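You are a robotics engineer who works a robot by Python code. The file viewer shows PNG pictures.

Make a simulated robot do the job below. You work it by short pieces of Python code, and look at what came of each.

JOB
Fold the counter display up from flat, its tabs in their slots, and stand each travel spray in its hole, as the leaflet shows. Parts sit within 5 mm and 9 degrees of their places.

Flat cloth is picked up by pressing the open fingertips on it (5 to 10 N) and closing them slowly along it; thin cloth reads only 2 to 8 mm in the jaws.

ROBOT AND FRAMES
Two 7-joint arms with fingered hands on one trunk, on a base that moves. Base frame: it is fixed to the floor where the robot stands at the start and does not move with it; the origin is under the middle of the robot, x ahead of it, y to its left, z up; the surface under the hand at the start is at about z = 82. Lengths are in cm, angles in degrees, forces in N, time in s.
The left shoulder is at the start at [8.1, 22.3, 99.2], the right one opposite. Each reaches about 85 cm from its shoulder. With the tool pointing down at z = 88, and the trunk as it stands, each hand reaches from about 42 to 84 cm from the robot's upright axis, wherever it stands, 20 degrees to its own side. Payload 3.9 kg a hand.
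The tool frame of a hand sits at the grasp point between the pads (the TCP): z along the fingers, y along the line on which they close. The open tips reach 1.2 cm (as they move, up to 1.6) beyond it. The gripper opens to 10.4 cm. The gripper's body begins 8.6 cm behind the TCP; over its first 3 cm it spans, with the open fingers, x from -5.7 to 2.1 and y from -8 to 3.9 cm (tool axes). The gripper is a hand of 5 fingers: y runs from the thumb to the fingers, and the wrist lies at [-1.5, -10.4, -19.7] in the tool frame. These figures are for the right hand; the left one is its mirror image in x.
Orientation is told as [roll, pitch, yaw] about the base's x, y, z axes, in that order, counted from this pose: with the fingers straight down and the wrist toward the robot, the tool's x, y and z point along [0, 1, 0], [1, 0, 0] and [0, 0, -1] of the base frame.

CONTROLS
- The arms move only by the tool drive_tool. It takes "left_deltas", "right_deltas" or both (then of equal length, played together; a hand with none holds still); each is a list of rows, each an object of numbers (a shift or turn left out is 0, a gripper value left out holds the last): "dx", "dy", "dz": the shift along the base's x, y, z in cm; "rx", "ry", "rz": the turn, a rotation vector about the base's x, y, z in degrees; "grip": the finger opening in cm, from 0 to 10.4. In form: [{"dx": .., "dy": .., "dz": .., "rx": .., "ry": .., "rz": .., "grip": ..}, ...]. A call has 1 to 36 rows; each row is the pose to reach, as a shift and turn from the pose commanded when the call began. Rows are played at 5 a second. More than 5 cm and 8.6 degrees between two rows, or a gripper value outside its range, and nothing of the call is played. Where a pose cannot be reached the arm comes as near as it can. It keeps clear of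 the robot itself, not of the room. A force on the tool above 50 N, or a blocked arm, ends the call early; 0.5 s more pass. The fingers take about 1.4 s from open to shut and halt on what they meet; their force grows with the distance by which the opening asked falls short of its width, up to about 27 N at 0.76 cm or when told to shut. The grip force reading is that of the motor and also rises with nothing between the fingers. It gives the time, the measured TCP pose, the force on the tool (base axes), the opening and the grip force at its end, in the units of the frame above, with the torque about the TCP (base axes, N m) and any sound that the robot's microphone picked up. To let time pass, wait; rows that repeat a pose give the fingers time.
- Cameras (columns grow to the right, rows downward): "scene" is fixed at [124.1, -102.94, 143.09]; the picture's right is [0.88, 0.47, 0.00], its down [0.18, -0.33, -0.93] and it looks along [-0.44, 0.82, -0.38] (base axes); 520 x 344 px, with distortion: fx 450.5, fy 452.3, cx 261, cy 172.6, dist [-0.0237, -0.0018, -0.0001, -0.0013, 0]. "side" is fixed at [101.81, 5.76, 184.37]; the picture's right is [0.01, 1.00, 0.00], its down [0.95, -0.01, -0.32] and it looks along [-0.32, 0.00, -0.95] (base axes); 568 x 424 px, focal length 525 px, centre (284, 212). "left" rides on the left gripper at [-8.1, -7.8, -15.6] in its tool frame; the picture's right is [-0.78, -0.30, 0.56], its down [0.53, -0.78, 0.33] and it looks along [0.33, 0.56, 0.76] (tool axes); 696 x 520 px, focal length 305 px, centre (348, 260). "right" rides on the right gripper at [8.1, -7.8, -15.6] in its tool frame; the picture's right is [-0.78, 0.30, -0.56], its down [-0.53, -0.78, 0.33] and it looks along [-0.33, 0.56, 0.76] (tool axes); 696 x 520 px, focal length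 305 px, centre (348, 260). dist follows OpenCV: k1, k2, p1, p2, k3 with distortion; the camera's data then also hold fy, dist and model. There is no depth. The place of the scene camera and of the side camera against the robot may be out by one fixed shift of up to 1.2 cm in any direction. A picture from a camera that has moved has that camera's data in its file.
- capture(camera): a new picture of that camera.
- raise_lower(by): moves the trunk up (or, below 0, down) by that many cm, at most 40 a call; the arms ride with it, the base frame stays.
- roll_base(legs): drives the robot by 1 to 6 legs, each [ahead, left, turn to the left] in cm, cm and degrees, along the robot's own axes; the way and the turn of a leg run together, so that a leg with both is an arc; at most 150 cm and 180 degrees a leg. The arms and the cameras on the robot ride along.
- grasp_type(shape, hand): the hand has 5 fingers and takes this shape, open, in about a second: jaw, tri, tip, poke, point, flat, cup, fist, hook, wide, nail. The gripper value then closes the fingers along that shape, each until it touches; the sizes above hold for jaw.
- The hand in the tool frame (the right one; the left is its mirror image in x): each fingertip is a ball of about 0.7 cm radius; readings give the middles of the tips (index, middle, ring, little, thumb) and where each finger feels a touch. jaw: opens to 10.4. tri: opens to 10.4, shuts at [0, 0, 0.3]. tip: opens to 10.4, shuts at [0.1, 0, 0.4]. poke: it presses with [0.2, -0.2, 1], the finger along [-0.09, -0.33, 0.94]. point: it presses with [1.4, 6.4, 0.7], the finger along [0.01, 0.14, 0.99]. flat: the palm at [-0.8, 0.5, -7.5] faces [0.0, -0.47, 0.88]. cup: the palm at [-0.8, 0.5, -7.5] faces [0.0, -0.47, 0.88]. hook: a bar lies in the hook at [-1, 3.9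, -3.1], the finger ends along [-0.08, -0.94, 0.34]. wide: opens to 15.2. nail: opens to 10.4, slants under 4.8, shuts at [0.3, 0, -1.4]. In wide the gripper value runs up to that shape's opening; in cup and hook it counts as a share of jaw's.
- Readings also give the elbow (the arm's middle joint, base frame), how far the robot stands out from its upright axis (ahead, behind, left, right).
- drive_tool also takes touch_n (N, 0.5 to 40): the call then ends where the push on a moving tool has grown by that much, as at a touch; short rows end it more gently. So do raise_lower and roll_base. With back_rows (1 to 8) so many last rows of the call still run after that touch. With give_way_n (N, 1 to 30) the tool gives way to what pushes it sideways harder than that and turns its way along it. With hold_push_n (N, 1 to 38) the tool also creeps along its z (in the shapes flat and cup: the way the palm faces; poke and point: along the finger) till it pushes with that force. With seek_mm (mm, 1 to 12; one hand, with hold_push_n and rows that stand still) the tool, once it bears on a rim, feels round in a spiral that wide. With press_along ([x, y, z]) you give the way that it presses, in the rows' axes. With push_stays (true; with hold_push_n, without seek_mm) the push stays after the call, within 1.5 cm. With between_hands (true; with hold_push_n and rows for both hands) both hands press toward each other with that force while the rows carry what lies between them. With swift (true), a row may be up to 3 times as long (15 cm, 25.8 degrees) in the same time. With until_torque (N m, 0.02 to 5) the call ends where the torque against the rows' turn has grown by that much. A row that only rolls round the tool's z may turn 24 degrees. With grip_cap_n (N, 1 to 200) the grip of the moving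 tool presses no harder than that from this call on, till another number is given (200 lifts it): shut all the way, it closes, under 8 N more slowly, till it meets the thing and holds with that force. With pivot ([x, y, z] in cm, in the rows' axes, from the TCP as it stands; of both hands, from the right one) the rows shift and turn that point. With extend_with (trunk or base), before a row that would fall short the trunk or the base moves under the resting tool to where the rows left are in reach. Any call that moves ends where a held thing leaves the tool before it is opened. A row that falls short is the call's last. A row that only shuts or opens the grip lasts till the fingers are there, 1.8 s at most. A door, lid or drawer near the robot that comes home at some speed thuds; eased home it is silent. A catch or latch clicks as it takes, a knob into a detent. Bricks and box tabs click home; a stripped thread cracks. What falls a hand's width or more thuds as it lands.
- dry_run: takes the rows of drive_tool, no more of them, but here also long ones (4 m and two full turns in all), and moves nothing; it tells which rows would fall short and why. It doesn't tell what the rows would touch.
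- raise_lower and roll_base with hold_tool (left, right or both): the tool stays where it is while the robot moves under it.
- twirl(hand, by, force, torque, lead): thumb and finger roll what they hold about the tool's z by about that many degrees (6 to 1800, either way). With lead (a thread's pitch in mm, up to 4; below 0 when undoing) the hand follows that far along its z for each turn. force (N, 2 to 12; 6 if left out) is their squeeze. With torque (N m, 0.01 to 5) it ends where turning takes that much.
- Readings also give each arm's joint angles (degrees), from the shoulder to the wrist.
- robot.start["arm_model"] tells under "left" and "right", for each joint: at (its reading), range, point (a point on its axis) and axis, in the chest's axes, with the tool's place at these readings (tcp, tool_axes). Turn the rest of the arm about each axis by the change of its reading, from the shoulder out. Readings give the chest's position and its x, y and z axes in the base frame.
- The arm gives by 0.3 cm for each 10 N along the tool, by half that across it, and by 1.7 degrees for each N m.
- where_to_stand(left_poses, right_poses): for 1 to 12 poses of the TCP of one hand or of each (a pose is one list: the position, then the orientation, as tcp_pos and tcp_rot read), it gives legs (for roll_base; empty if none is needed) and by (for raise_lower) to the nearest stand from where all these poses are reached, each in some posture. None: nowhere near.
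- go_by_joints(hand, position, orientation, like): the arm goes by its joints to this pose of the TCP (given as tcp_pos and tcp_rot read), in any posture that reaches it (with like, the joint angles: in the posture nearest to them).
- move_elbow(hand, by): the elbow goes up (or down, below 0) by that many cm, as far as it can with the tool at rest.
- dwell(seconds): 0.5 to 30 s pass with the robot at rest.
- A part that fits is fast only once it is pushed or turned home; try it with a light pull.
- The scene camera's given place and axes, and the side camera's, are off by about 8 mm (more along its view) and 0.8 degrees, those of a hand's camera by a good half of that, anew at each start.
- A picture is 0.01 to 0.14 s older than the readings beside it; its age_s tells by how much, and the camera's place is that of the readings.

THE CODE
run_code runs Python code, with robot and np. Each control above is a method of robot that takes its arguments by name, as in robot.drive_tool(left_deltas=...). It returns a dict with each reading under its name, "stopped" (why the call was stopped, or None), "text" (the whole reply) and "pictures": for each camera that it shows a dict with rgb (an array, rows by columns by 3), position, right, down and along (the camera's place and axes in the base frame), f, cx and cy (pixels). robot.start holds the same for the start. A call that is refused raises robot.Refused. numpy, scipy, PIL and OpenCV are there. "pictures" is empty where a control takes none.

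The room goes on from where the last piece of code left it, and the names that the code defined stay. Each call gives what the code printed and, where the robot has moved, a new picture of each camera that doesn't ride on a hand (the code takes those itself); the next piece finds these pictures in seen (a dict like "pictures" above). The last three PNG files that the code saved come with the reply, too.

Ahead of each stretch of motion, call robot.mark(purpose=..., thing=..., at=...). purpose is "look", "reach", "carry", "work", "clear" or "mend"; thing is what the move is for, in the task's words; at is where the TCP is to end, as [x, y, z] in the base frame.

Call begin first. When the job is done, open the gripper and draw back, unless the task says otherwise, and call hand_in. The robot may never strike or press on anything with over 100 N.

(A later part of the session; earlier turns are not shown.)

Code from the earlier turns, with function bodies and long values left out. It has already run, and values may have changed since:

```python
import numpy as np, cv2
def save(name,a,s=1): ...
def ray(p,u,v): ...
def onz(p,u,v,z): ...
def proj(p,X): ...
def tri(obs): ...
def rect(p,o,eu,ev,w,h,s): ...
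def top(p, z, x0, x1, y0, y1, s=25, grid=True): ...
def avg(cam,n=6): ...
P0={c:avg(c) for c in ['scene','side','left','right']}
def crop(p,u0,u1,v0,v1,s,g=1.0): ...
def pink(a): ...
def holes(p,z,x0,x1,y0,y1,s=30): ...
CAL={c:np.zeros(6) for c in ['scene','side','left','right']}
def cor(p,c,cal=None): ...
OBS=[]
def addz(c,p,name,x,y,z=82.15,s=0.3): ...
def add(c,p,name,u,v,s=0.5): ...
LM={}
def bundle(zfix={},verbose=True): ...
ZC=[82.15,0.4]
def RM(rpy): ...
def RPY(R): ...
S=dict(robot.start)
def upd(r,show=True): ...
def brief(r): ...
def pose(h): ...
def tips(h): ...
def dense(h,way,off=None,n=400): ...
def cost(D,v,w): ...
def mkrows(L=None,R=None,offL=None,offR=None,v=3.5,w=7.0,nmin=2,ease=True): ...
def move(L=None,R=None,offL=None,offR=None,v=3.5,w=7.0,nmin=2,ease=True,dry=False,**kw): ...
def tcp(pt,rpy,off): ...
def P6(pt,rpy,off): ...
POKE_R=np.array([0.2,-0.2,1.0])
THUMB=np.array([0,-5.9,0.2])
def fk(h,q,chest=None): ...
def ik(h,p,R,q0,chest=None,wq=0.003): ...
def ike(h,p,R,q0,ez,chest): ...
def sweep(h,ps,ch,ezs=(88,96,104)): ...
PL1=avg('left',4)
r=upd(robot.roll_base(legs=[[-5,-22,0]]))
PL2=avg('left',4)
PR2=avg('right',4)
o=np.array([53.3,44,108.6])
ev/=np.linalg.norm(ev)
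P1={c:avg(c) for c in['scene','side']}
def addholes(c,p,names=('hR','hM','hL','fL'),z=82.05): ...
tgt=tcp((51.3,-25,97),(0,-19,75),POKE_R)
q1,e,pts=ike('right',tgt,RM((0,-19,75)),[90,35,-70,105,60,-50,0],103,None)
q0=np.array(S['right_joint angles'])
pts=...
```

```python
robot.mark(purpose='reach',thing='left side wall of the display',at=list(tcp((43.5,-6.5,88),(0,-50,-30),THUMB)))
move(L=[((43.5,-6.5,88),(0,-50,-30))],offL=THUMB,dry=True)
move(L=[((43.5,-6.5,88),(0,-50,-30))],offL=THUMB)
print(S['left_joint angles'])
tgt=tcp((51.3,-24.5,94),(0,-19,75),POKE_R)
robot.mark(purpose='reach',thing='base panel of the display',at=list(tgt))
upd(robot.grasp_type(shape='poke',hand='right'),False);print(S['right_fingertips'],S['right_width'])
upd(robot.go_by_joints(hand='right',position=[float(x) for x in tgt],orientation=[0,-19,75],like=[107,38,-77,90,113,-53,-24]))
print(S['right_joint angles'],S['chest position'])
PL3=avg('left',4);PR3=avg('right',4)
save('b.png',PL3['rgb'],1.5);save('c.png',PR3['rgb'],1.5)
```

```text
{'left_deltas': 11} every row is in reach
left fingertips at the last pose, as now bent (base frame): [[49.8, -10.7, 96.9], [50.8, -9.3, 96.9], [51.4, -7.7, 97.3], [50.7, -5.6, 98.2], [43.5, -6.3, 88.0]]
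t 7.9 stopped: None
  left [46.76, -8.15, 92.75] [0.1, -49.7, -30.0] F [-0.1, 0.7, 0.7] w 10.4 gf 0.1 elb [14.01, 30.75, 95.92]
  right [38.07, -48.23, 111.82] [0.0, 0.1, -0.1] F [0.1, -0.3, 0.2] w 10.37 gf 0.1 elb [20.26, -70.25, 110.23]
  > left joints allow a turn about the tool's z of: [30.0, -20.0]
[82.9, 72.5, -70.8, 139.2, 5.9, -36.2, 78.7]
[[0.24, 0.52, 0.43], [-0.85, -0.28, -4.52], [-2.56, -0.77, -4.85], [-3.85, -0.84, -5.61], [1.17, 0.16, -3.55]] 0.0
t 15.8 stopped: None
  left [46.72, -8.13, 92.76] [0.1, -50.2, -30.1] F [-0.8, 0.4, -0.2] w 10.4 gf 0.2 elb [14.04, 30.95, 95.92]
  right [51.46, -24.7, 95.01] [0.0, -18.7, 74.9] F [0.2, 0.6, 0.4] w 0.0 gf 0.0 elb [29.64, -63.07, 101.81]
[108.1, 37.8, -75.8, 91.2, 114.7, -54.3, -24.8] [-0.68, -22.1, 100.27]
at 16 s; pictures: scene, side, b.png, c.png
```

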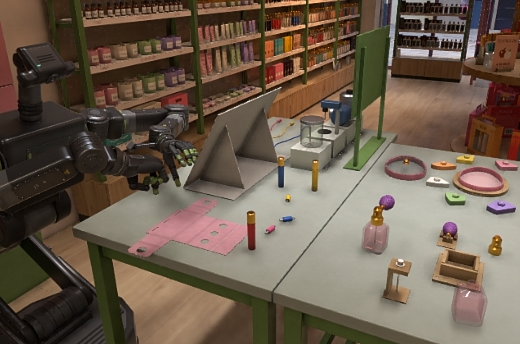

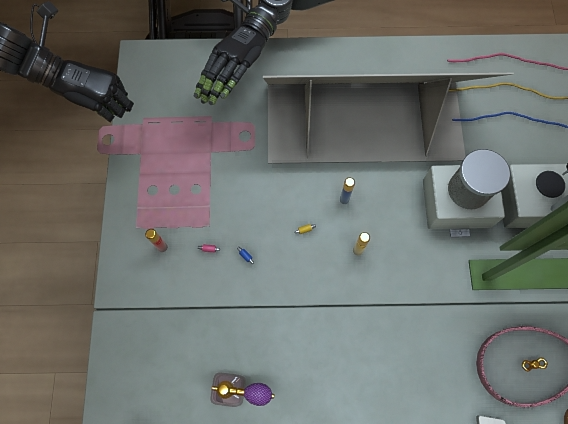

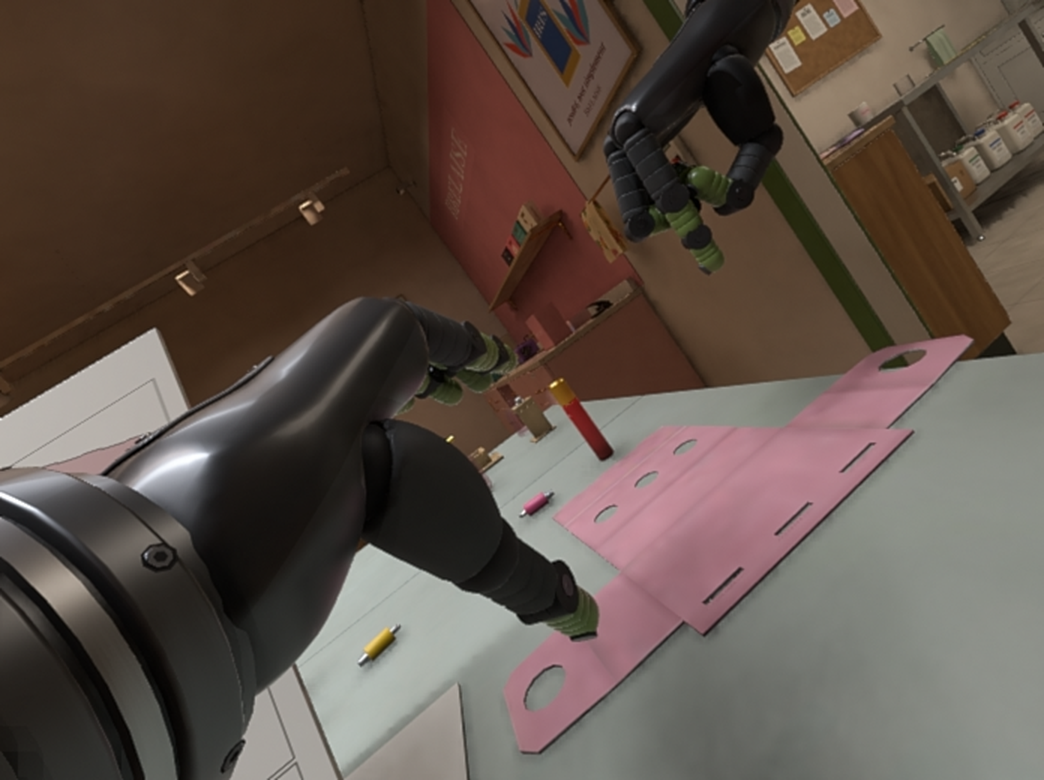

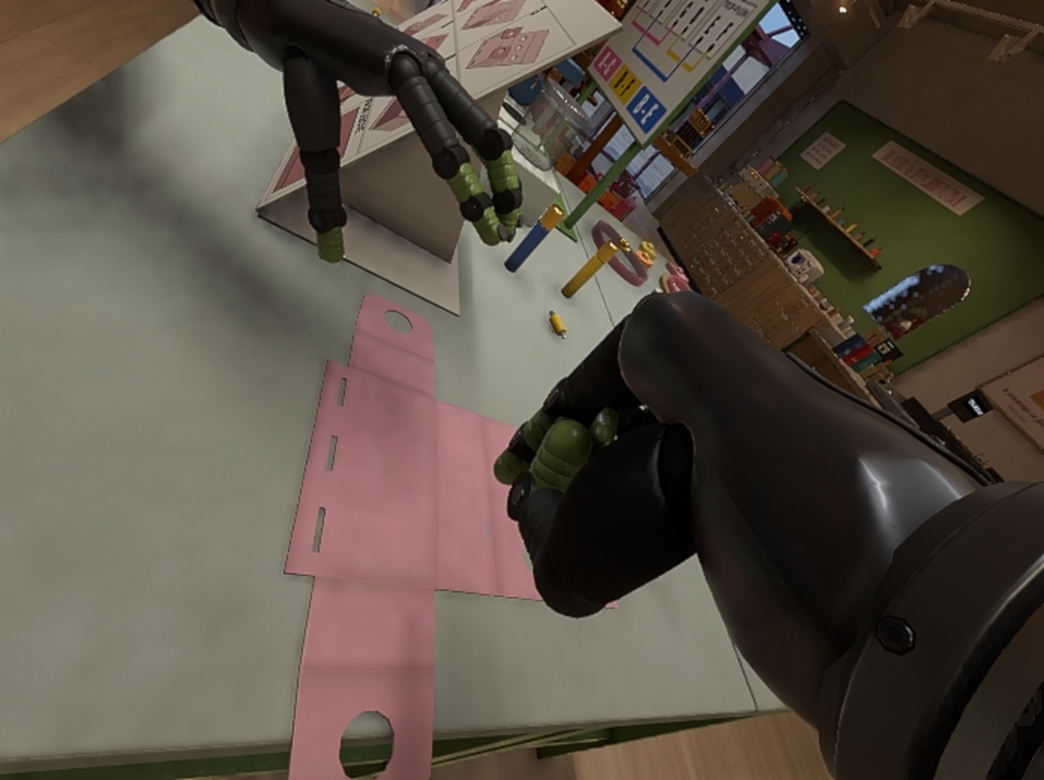

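```python
save('a.png',crop(PL3['left'] if 'left' in PL3 else PL3,325,660,210,510,4))
save('b.png',crop(PR3,170,400,125,400,4))
save('c.png',np.hstack([top(cor(PL3,'left'),81.94,43,74,-36,2,18),top(cor(PR3,'right'),81.94,43,74,-36,2,18)]))
for c,p in(('left',PL3),('right',PR3),('left',PL2),('right',PR2),('right',P0['right'])): print(c,np.array(holes(cor(p,c),81.94,42,74,-36,2)))
print(proj(cor(PL3,'left'),tips('right')),proj(cor(PR3,'right'),tips('left')))
```

```text
left [[ 64.21 -21.93   2.     1.93   2.  ]
 [ 64.12 -17.39   2.04   2.     2.07]
 [ 64.04 -12.83   2.02   1.93   2.03]
 [ 55.72 -35.39   1.71   2.63   1.47]
 [ 52.45 -32.14   1.77   1.8    1.9 ]
 [ 51.6   -2.73   2.52   2.47   2.53]
 [ 48.13 -22.67   0.62   0.2    2.2 ]]
right [[ 73.52  -1.46   0.85   0.87   1.43]
 [ 73.31 -15.18   0.63   1.27   0.53]
 [ 73.01 -13.14   0.95   1.13   1.33]
 [ 71.9  -17.07   1.48   3.5    2.7 ]
 [ 72.48 -11.99   0.94   1.33   1.27]
 [ 71.87 -13.61   0.89   1.13   1.03]
 [ 68.49 -24.23   0.92   1.33   1.13]
 [ 63.5  -21.41   1.51   2.     2.1 ]
 [ 51.15  -2.26   2.45   2.5    2.37]
 [ 47.83 -22.23   0.92   0.3    2.43]
 [ 47.71 -17.18   0.96   0.3    2.43]
 [ 47.6  -12.14   0.89   0.33   2.33]]
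left [[ 63.49 -21.59   2.16   2.17   2.17]
 [ 63.42 -17.09   2.18   2.1    2.17]
 [ 63.35 -12.61   2.2    2.17   2.2 ]
 [ 51.69 -31.3    1.39   2.1    0.93]
 [ 51.19  -2.55   2.58   2.53   2.57]
 [ 47.77 -22.37   0.94   0.33   2.37]
 [ 47.69 -17.38   0.94   0.33   2.4 ]
 [ 47.61 -12.38   1.     0.33   2.43]]
right [[ 63.66 -21.54   2.14   2.1    2.13]
 [ 63.53 -17.06   2.15   2.13   2.13]
 [ 63.4  -12.59   2.14   2.07   2.1 ]
 [ 51.94 -31.62   1.88   2.2    1.67]
 [ 47.95 -22.4    0.91   0.33   2.4 ]
 [ 47.82 -17.43   0.93   0.33   2.4 ]]
right [[ 63.58 -21.57   2.16   2.13   2.2 ]
 [ 63.47 -17.08   2.17   2.13   2.23]
 [ 63.35 -12.57   2.17   2.1    2.2 ]
 [ 51.84 -31.38   1.38   1.97   0.93]
 [ 51.15  -2.6    2.55   2.53   2.53]
 [ 47.86 -22.51   0.94   0.33   2.43]
 [ 47.74 -17.39   0.97   0.33   2.47]
 [ 47.64 -12.41   1.01   0.37   2.47]]
[[473.31 172.33]
 [459.51 118.53]
 [455.07 114.44]
 [450.84 111.42]
 [464.65 119.65]] [[327.12 156.87]
 [336.15 155.11]
 [342.59 147.44]
 [340.69 124.34]
 [221.55 167.83]]
at 16 s; pictures: a.png, b.png, c.png
```

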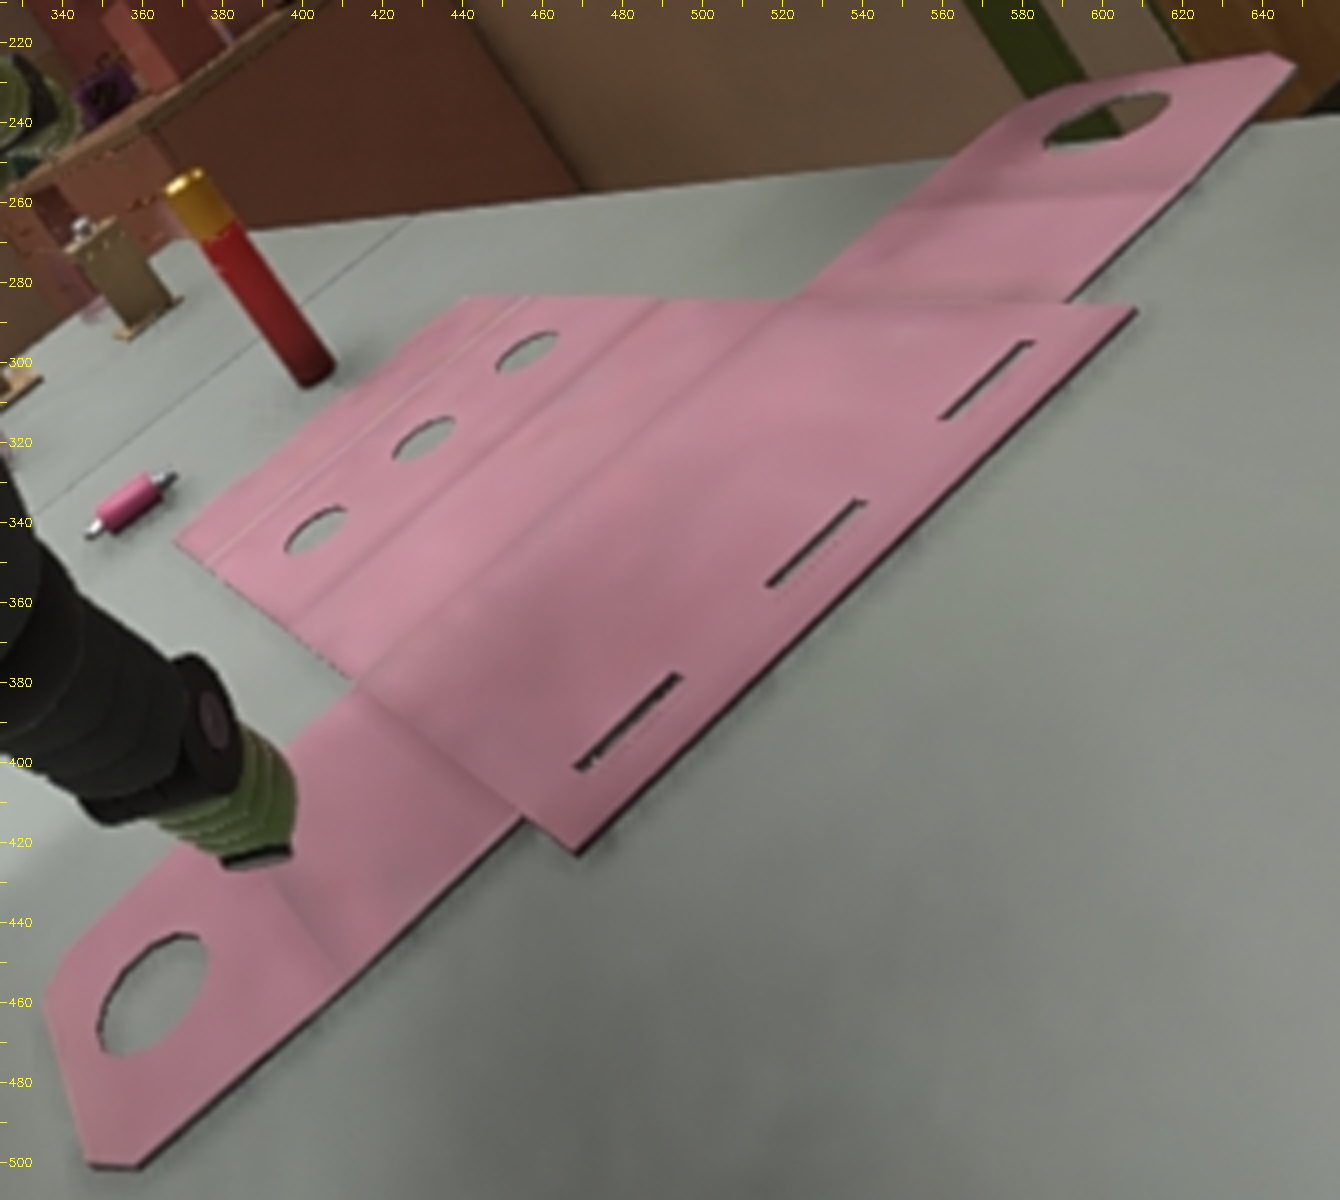

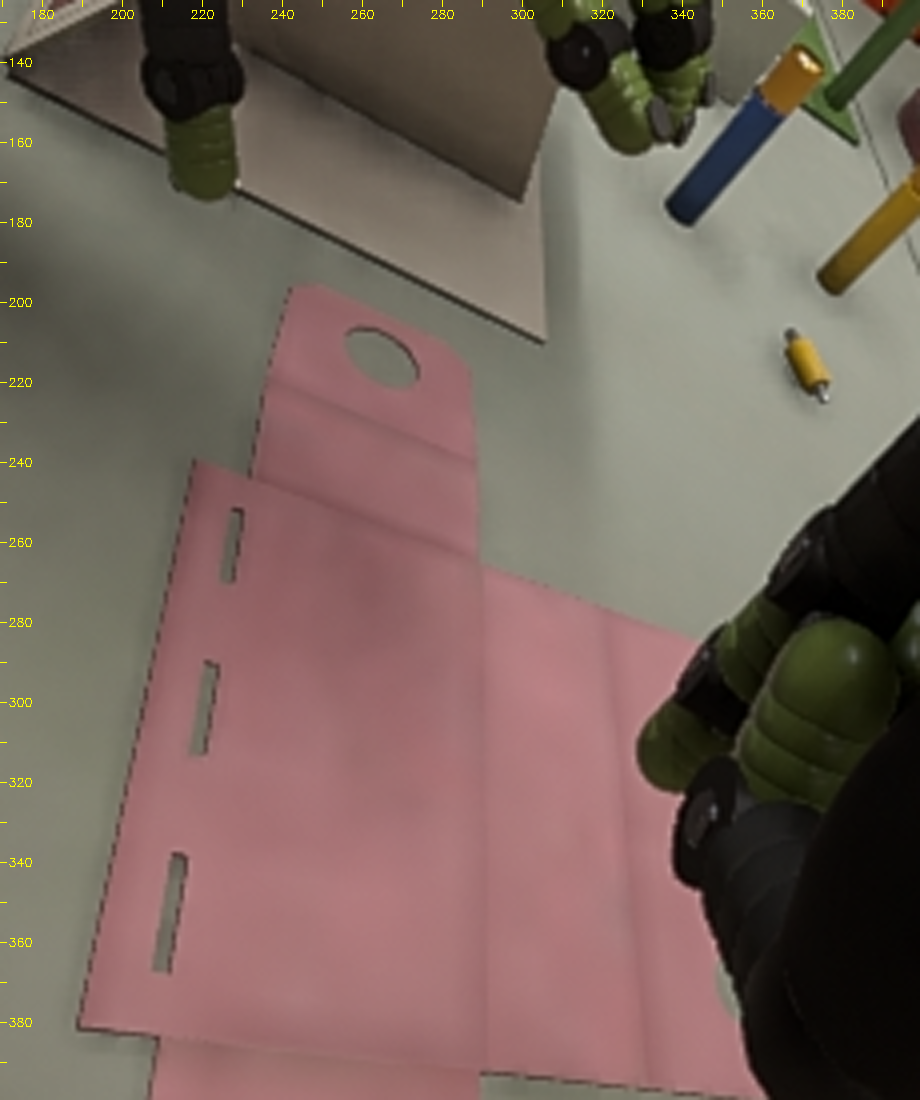

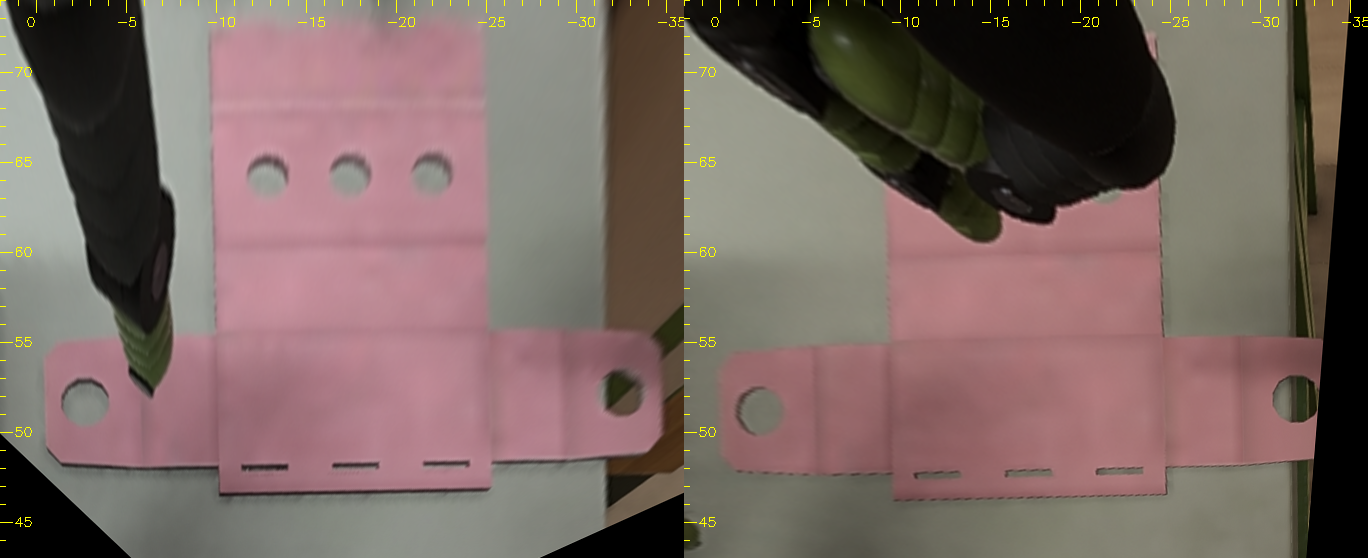

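```python
IDX=np.array([0.24,0.52,0.43])
add('left',PL3,'hR',456.2,297.3,.7);add('left',PL3,'hM',430.3,318.9,.7);add('left',PL3,'hL',403.3,341.8,.7);add('left',PL3,'fL',362.4,458,.7);add('left',PL3,'red',370,254.5,1)
add('left',PL3,'sL',481.4,389.8,.7);add('left',PL3,'sM',528.3,345.2,.7);add('left',PL3,'sR',571.2,304.4,.7)
add('right',PR3,'fL',264.8,213.8,.7);add('right',PR3,'sL',227.7,260.6,.7);add('right',PR3,'sM',220.7,301.2,.7);add('right',PR3,'sR',212,352.6,.7);add('right',PR3,'blue',371.5,139.5,1)
for c,p,d in(('left',PL2,dict(sR=(47.77,-22.37),sM=(47.69,-17.38),sL=(47.61,-12.38))),('right',PR2,dict(sR=(47.95,-22.4),sM=(47.82,-17.43))),('right',P0['right'],dict(sM=(47.74,-17.39),sL=(47.64,-12.41)))):
    for n,xy in d.items(): OBS.append((c,p,n,proj(cor(p,c),[*xy,81.94]),0.7))
bundle()
robot.mark(purpose='reach',thing='base panel of the display',at=list(tcp((52.5,-23.8,82.8),(0,-19,75),IDX)))
move(R=[((52.5,-23.8,84.0),(0,-19,75))],offR=IDX)
r=upd(robot.drive_tool(right_deltas=[dict(dz=-0.2*i) for i in range(1,11)],touch_n=2.5))
print(tips('right')[0],S['right_fingertips'])
```

```text
cost 17.187340133714578 z 82.23836328234276
{'scene': array([-0.05,  0.2 ,  0.51, -0.33, -0.3 ,  0.19]), 'side': array([-0.03,  0.09, -0.38, -0.53, -0.1 , -0.22]), 'left': array([-0.15,  0.23, -0.76, -0.08, -0.17,  0.07]), 'right': array([ 0.16, -0.17, -0.15, -0.34,  0.2 ,  0.15])}
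{'blue': array([65.65, 18.18, 92.29]), 'fL': array([51.05, -2.56, 82.23]), 'hL': array([ 63.24, -12.58,  82.24]), 'hM': array([ 63.33, -17.08,  82.25]), 'hR': array([ 63.43, -21.57,  82.24]), 'lb': array([ 53.17,   2.35, 108.74]), 'red': array([ 75.59, -18.61,  92.23]), 'sL': array([ 47.49, -12.41,  82.24]), 'sM': array([ 47.61, -17.42,  82.24]), 'sR': array([ 47.72, -22.43,  82.23]), 'tc': array([ 26.32, -31.69,  81.91]), 'yel': array([76.49, 20.33, 92.49])}
[]
t 17.5 stopped: None
  left [46.73, -8.13, 92.77] [0.1, -50.2, -30.1] F [-0.1, 0.0, 0.3] w 10.4 gf 0.0 elb [14.09, 30.82, 95.57]
  right [52.55, -24.34, 84.26] [0.2, -19.4, 74.9] F [0.0, 0.0, -0.3] w 0.0 gf 0.1 elb [29.62, -63.51, 96.12]
  > right joints allow a turn about the tool's z of: [190.0, -140.0]
t 19.6 stopped: stopped in row 8 (right hand): the force on the tool changed by as much as was asked; the commanded pose now lies on the row's line, as far along as the tool got
  left [46.73, -8.14, 92.74] [0.1, -50.2, -30.1] F [0.7, 0.1, -0.3] w 10.4 gf 0.0 elb [14.09, 30.82, 95.57]
  right [52.45, -24.52, 83.01] [0.2, -19.4, 74.9] F [0.1, 0.3, 0.6] w 0.0 gf 0.0 elb [29.47, -63.24, 95.22]
  > right_touch: [[0.37, 0.17, 1.08], -, -, -, -]
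  > right joints allow a turn about the tool's z of: [190.0, -140.0]
  > stopped in row 8 (right hand): the force on the tool changed by as much as was asked; the commanded pose now lies on the row's line, as far along as the tool got
[ 52.31 -24.3   82.73] [[0.19, 0.07, 0.32], [-0.87, -0.4, -4.66], [-2.45, -0.74, -5.52], [-3.71, -0.92, -6.24], [0.56, -0.21, -4.1]]
at 20 s; pictures: scene, side
```

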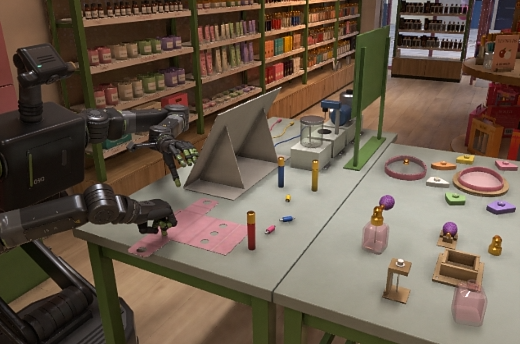

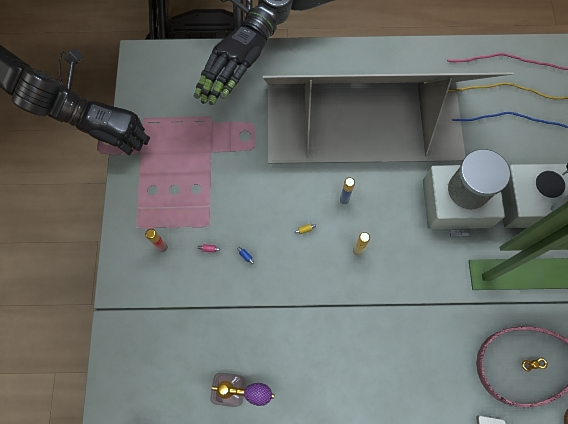

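```python
IDX=np.array([0.19,0.07,0.32])
p,R=pose('right');print(p+R@[0.37,0.17,1.08])
robot.mark(purpose='work',thing='display blank, slid to the table edge',at=list(p+[0,-7,0]))
ys=[0,0,-0.3,-1.0,-2.0,-3.2,-4.4,-5.6,-6.5,-7.0]
upd(robot.drive_tool(right_deltas=[dict(dy=y) for y in ys],hold_push_n=3,press_along=[0,0,-1]))
print(tips('right')[0],S['right_fingertips'])
PL=avg('left',3);PR=avg('right',3)
save('b.png',PL['rgb'],1.5);save('c.png',PR['rgb'],1.5)
save('a.png',np.hstack([top(cor(PL,'left'),82.2,43,74,-44,-4,16),top(cor(avg('side'),'side'),82.2,43,74,-44,-4,16)]))
```

```text
[ 52.22 -23.92  82.05]
t 22.2 stopped: None
  left [46.71, -8.12, 92.77] [0.1, -50.2, -30.1] F [0.3, -0.6, -0.3] w 10.4 gf 0.0 elb [14.09, 30.82, 95.57]
  right [52.62, -31.39, 83.13] [0.1, -19.6, 74.9] F [0.7, 1.3, 3.7] w 0.0 gf 0.0 elb [26.26, -67.01, 94.62]
  > right_touch: [[0.37, 0.3, 0.98], -, -, -, -]
  > right joints allow a turn about the tool's z of: [190.0, -140.0]
[ 52.48 -31.17  82.85] [[0.19, 0.07, 0.32], [-0.87, -0.4, -4.66], [-2.45, -0.74, -5.52], [-3.71, -0.92, -6.24], [0.56, -0.21, -4.1]]
at 22 s; pictures: scene, side, b.png, c.png, a.png
```

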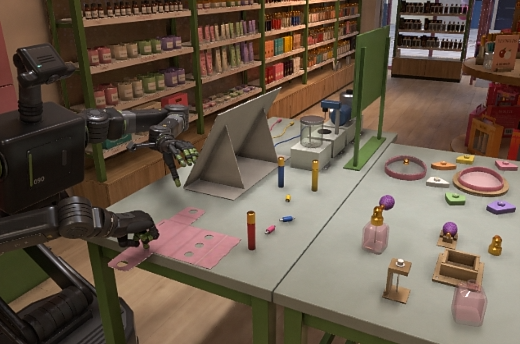

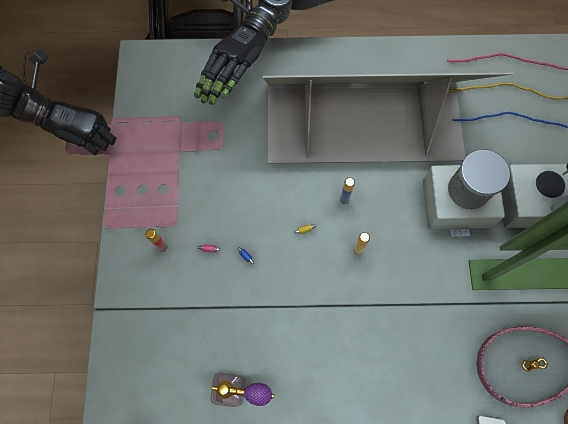

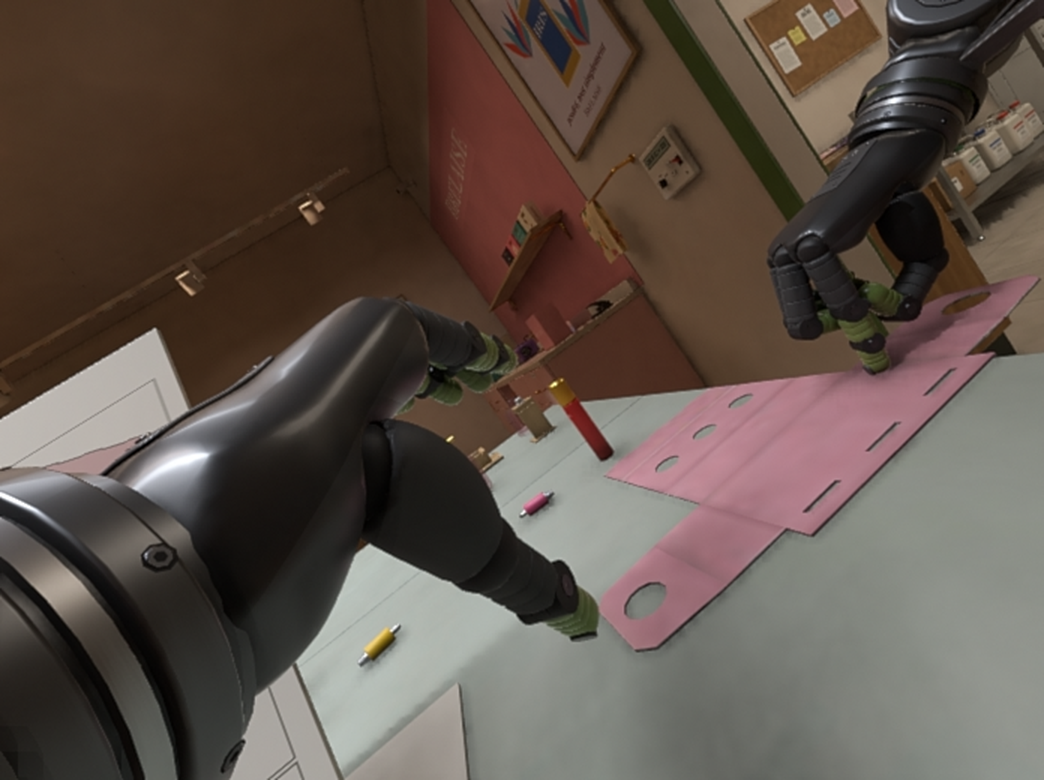

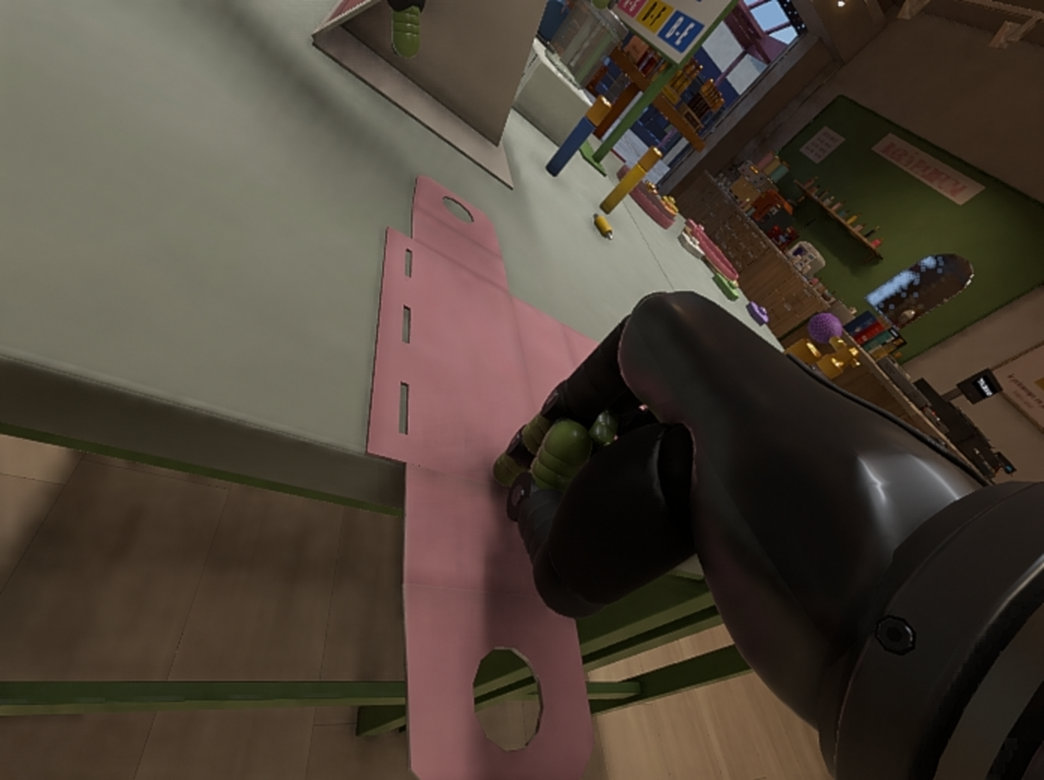

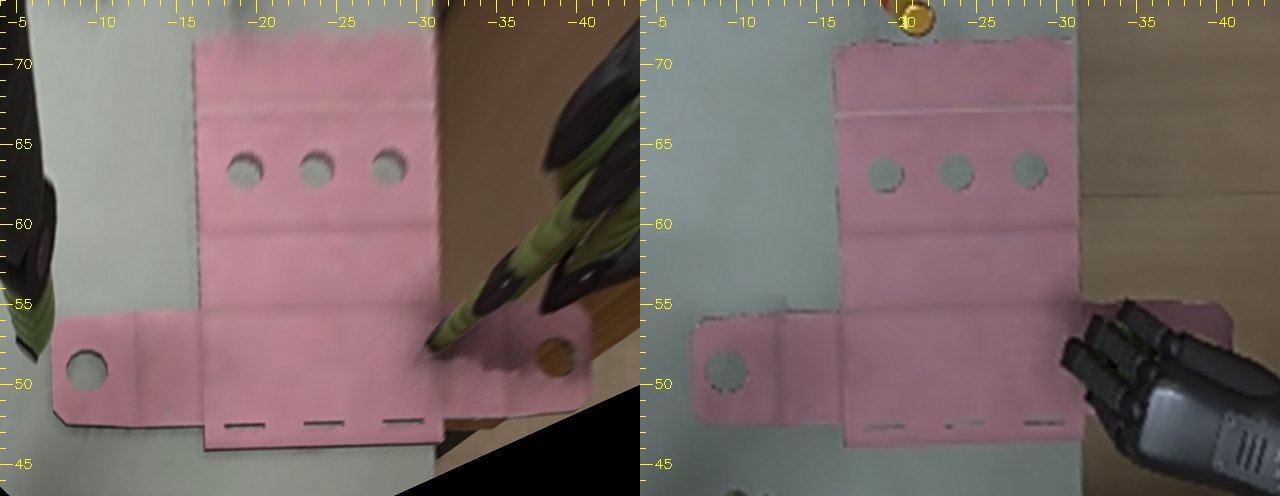

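```python
p,R=pose('right')
robot.mark(purpose='work',thing='display blank, rocked on the table edge',at=list(p+[0,-2.3,-0.35]))
rows=[dict(dy=y,dz=z) for y,z in[(-0.3,-0.02),(-0.8,-0.05),(-1.3,-0.08),(-1.8,-0.13),(-2.2,-0.2),(-2.3,-0.28),(-2.3,-0.35)]]
upd(robot.drive_tool(right_deltas=rows))
print(tips('right')[0])
PL=avg('left',3);PR=avg('right',3);PS=avg('scene',3);PD=avg('side',3)
save('b.png',PL['rgb'],1.5);save('c.png',PR['rgb'],1.5)
save('a.png',crop(PS,90,260,160,290,6))
```

```text
t 24.8 stopped: None
  left [46.72, -8.16, 92.77] [0.1, -50.2, -30.1] F [1.6, 0.0, -0.5] w 10.4 gf 0.1 elb [14.09, 30.82, 95.57]
  right [52.62, -33.71, 82.59] [0.1, -19.5, 74.8] F [1.2, 0.0, 1.7] w 0.0 gf 0.0 elb [25.36, -68.35, 94.12]
  > right_touch: [[0.47, 0.3, 1.07], -, -, -, -]
  > right joints allow a turn about the tool's z of: [190.0, -140.0]
[ 52.48 -33.66  82.28]
at 25 s; pictures: scene, side, b.png, c.png, a.png
```

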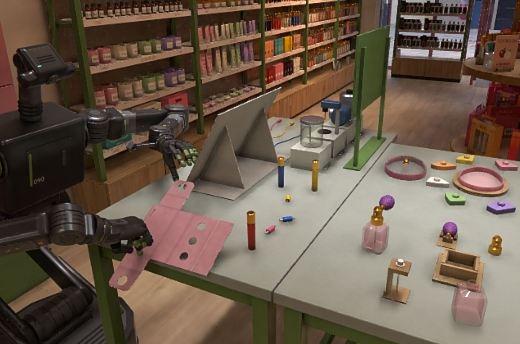

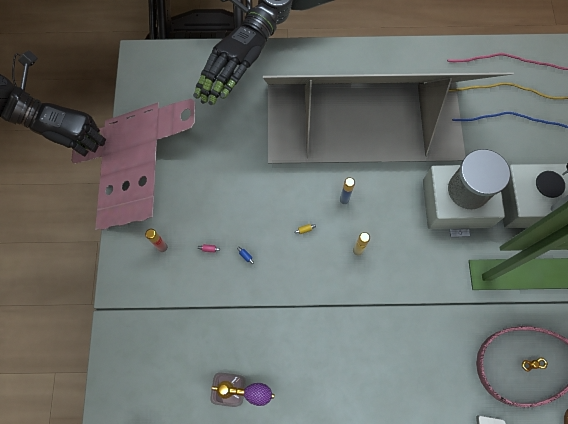

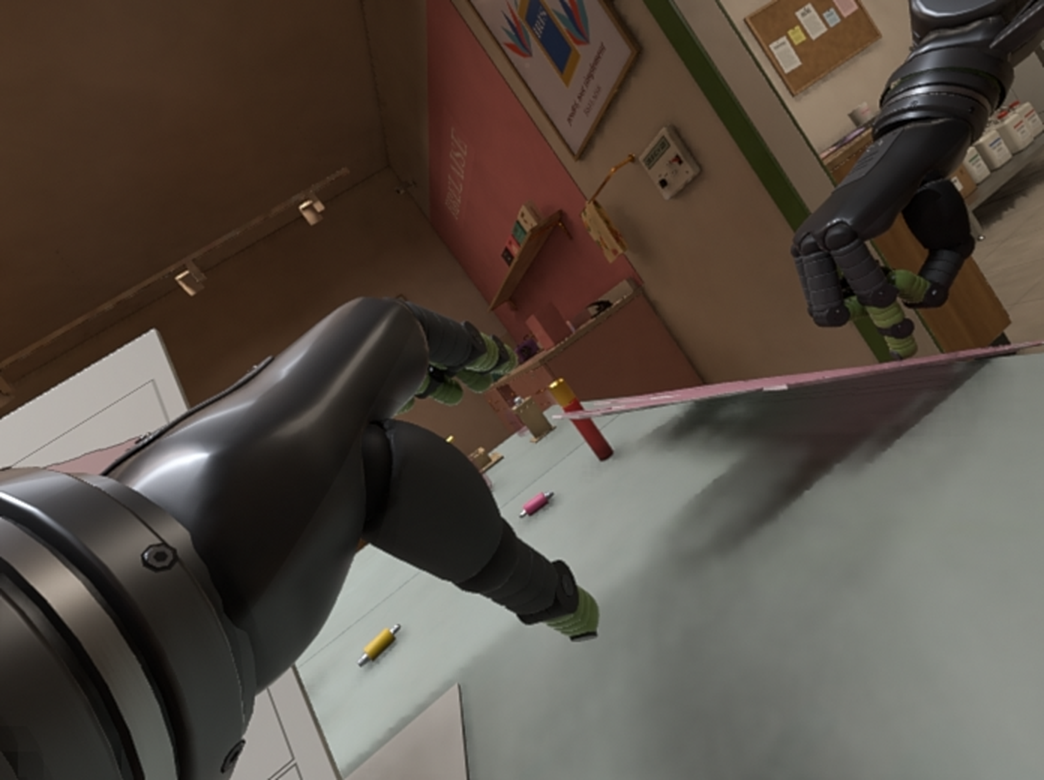

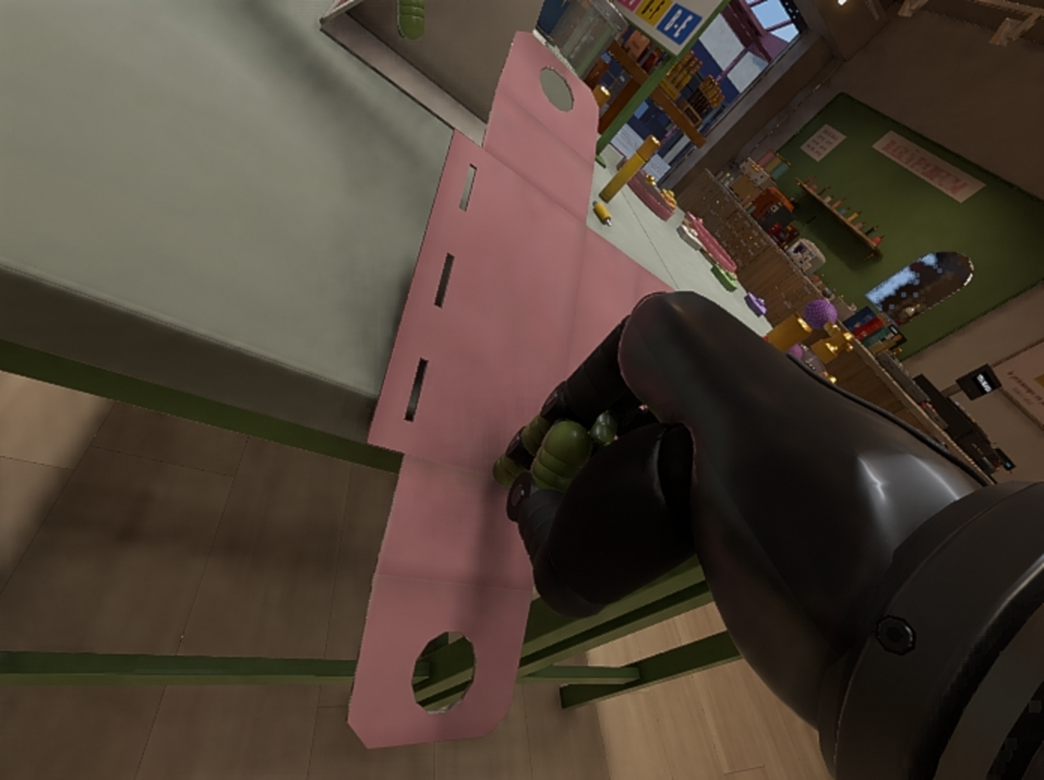

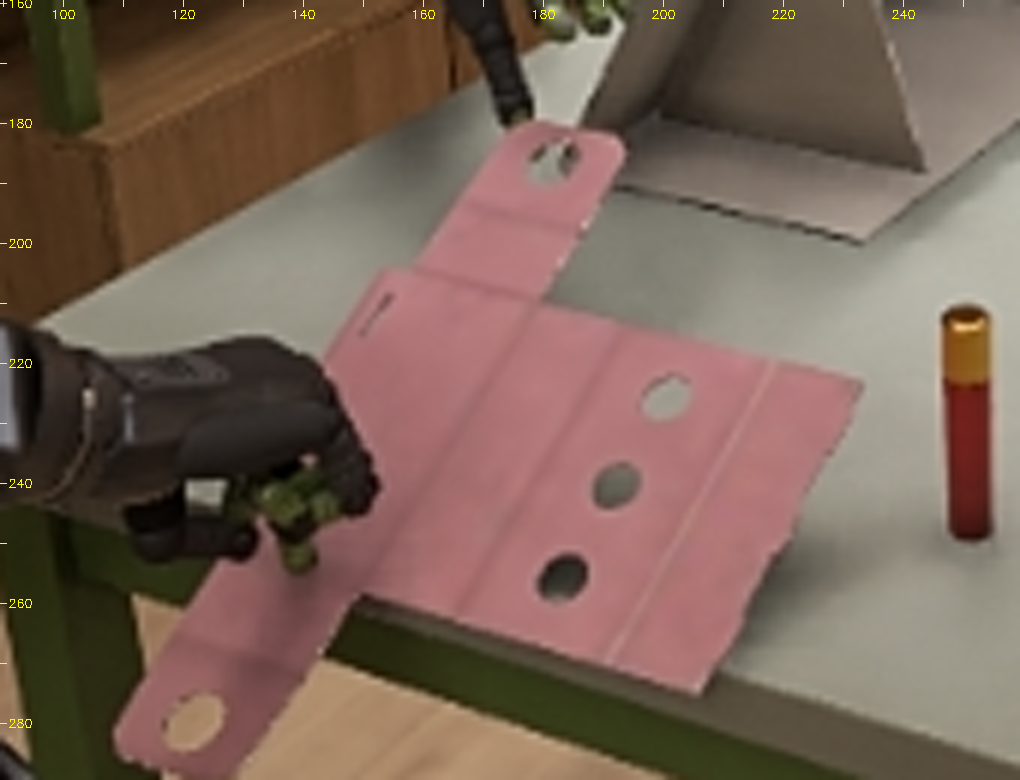

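```python
ZC[:]=[82.12,0.05]; bundle(verbose=False); print(CAL, LM['hM'],LM['fL'],LM['sM'])
# flat blank in its own frame, from the best start picture
yaw=np.arctan2(LM['hR'][0]-LM['hL'][0],LM['hL'][1]-LM['hR'][1]); eu=np.array([np.cos(yaw),np.sin(yaw),0]); evv=np.array([-np.sin(yaw),np.cos(yaw),0])
o=LM['hM']-8.45*eu
ims=[rect(cor(p,c),o+18*eu+18*evv,-evv,-eu,36,28,36) for c,p in(('right',P0['right']),('left',PL2))]
for im in ims:
    for u in range(-9,18): cv2.line(im,(0,int((18-u)*36)),(10,int((18-u)*36)),(255,255,0),1); cv2.putText(im,str(u),(12,int((18-u)*36)+4),0,.4,(255,255,0),1)
    for v in range(-17,18): cv2.line(im,(int((18-v)*36),0),(int((18-v)*36),10),(255,255,0),1); cv2.putText(im,str(v),(int((18-v)*36)-8,22),0,.4,(255,255,0),1)
save('a.png',ims[0]);save('b.png',ims[1])
# left thumb axis in its tool frame
p,R=pose('left');q=cor(PR3,'right')
for nm,uv in dict(mcp=(213,107),ip=(216.5,146),tip=(220.5,167),ipip=(299,108),idip=(315,138),itip=(327,156)).items():
    d=R.T@ray(q,*uv);c=R.T@(q['position']-p);print(nm,c+d*((-0.1 if nm[0]!='i' or nm=='ip' else -0.6)-c[0])/d[0])
```

```text
{'scene': array([-0.04,  0.23,  0.52, -0.34, -0.32,  0.16]), 'side': array([-0.02,  0.09, -0.32, -0.53, -0.1 , -0.25]), 'left': array([-0.07,  0.32, -0.75, -0.05, -0.21,  0.02]), 'right': array([ 0.09, -0.13, -0.12, -0.34,  0.23,  0.14])} [ 63.31 -17.08  82.17] [51.01 -2.56 82.15] [ 47.59 -17.42  82.16]
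mcp [-0.1  -4.57 -5.2 ]
ip [-0.1  -5.6  -1.95]
tip [-0.1  -5.97  0.01]
ipip [-0.6   4.08 -3.85]
idip [-0.6   4.97 -1.42]
itip [-0.6   5.75  0.14]
at 25 s; pictures: a.png, b.png
```

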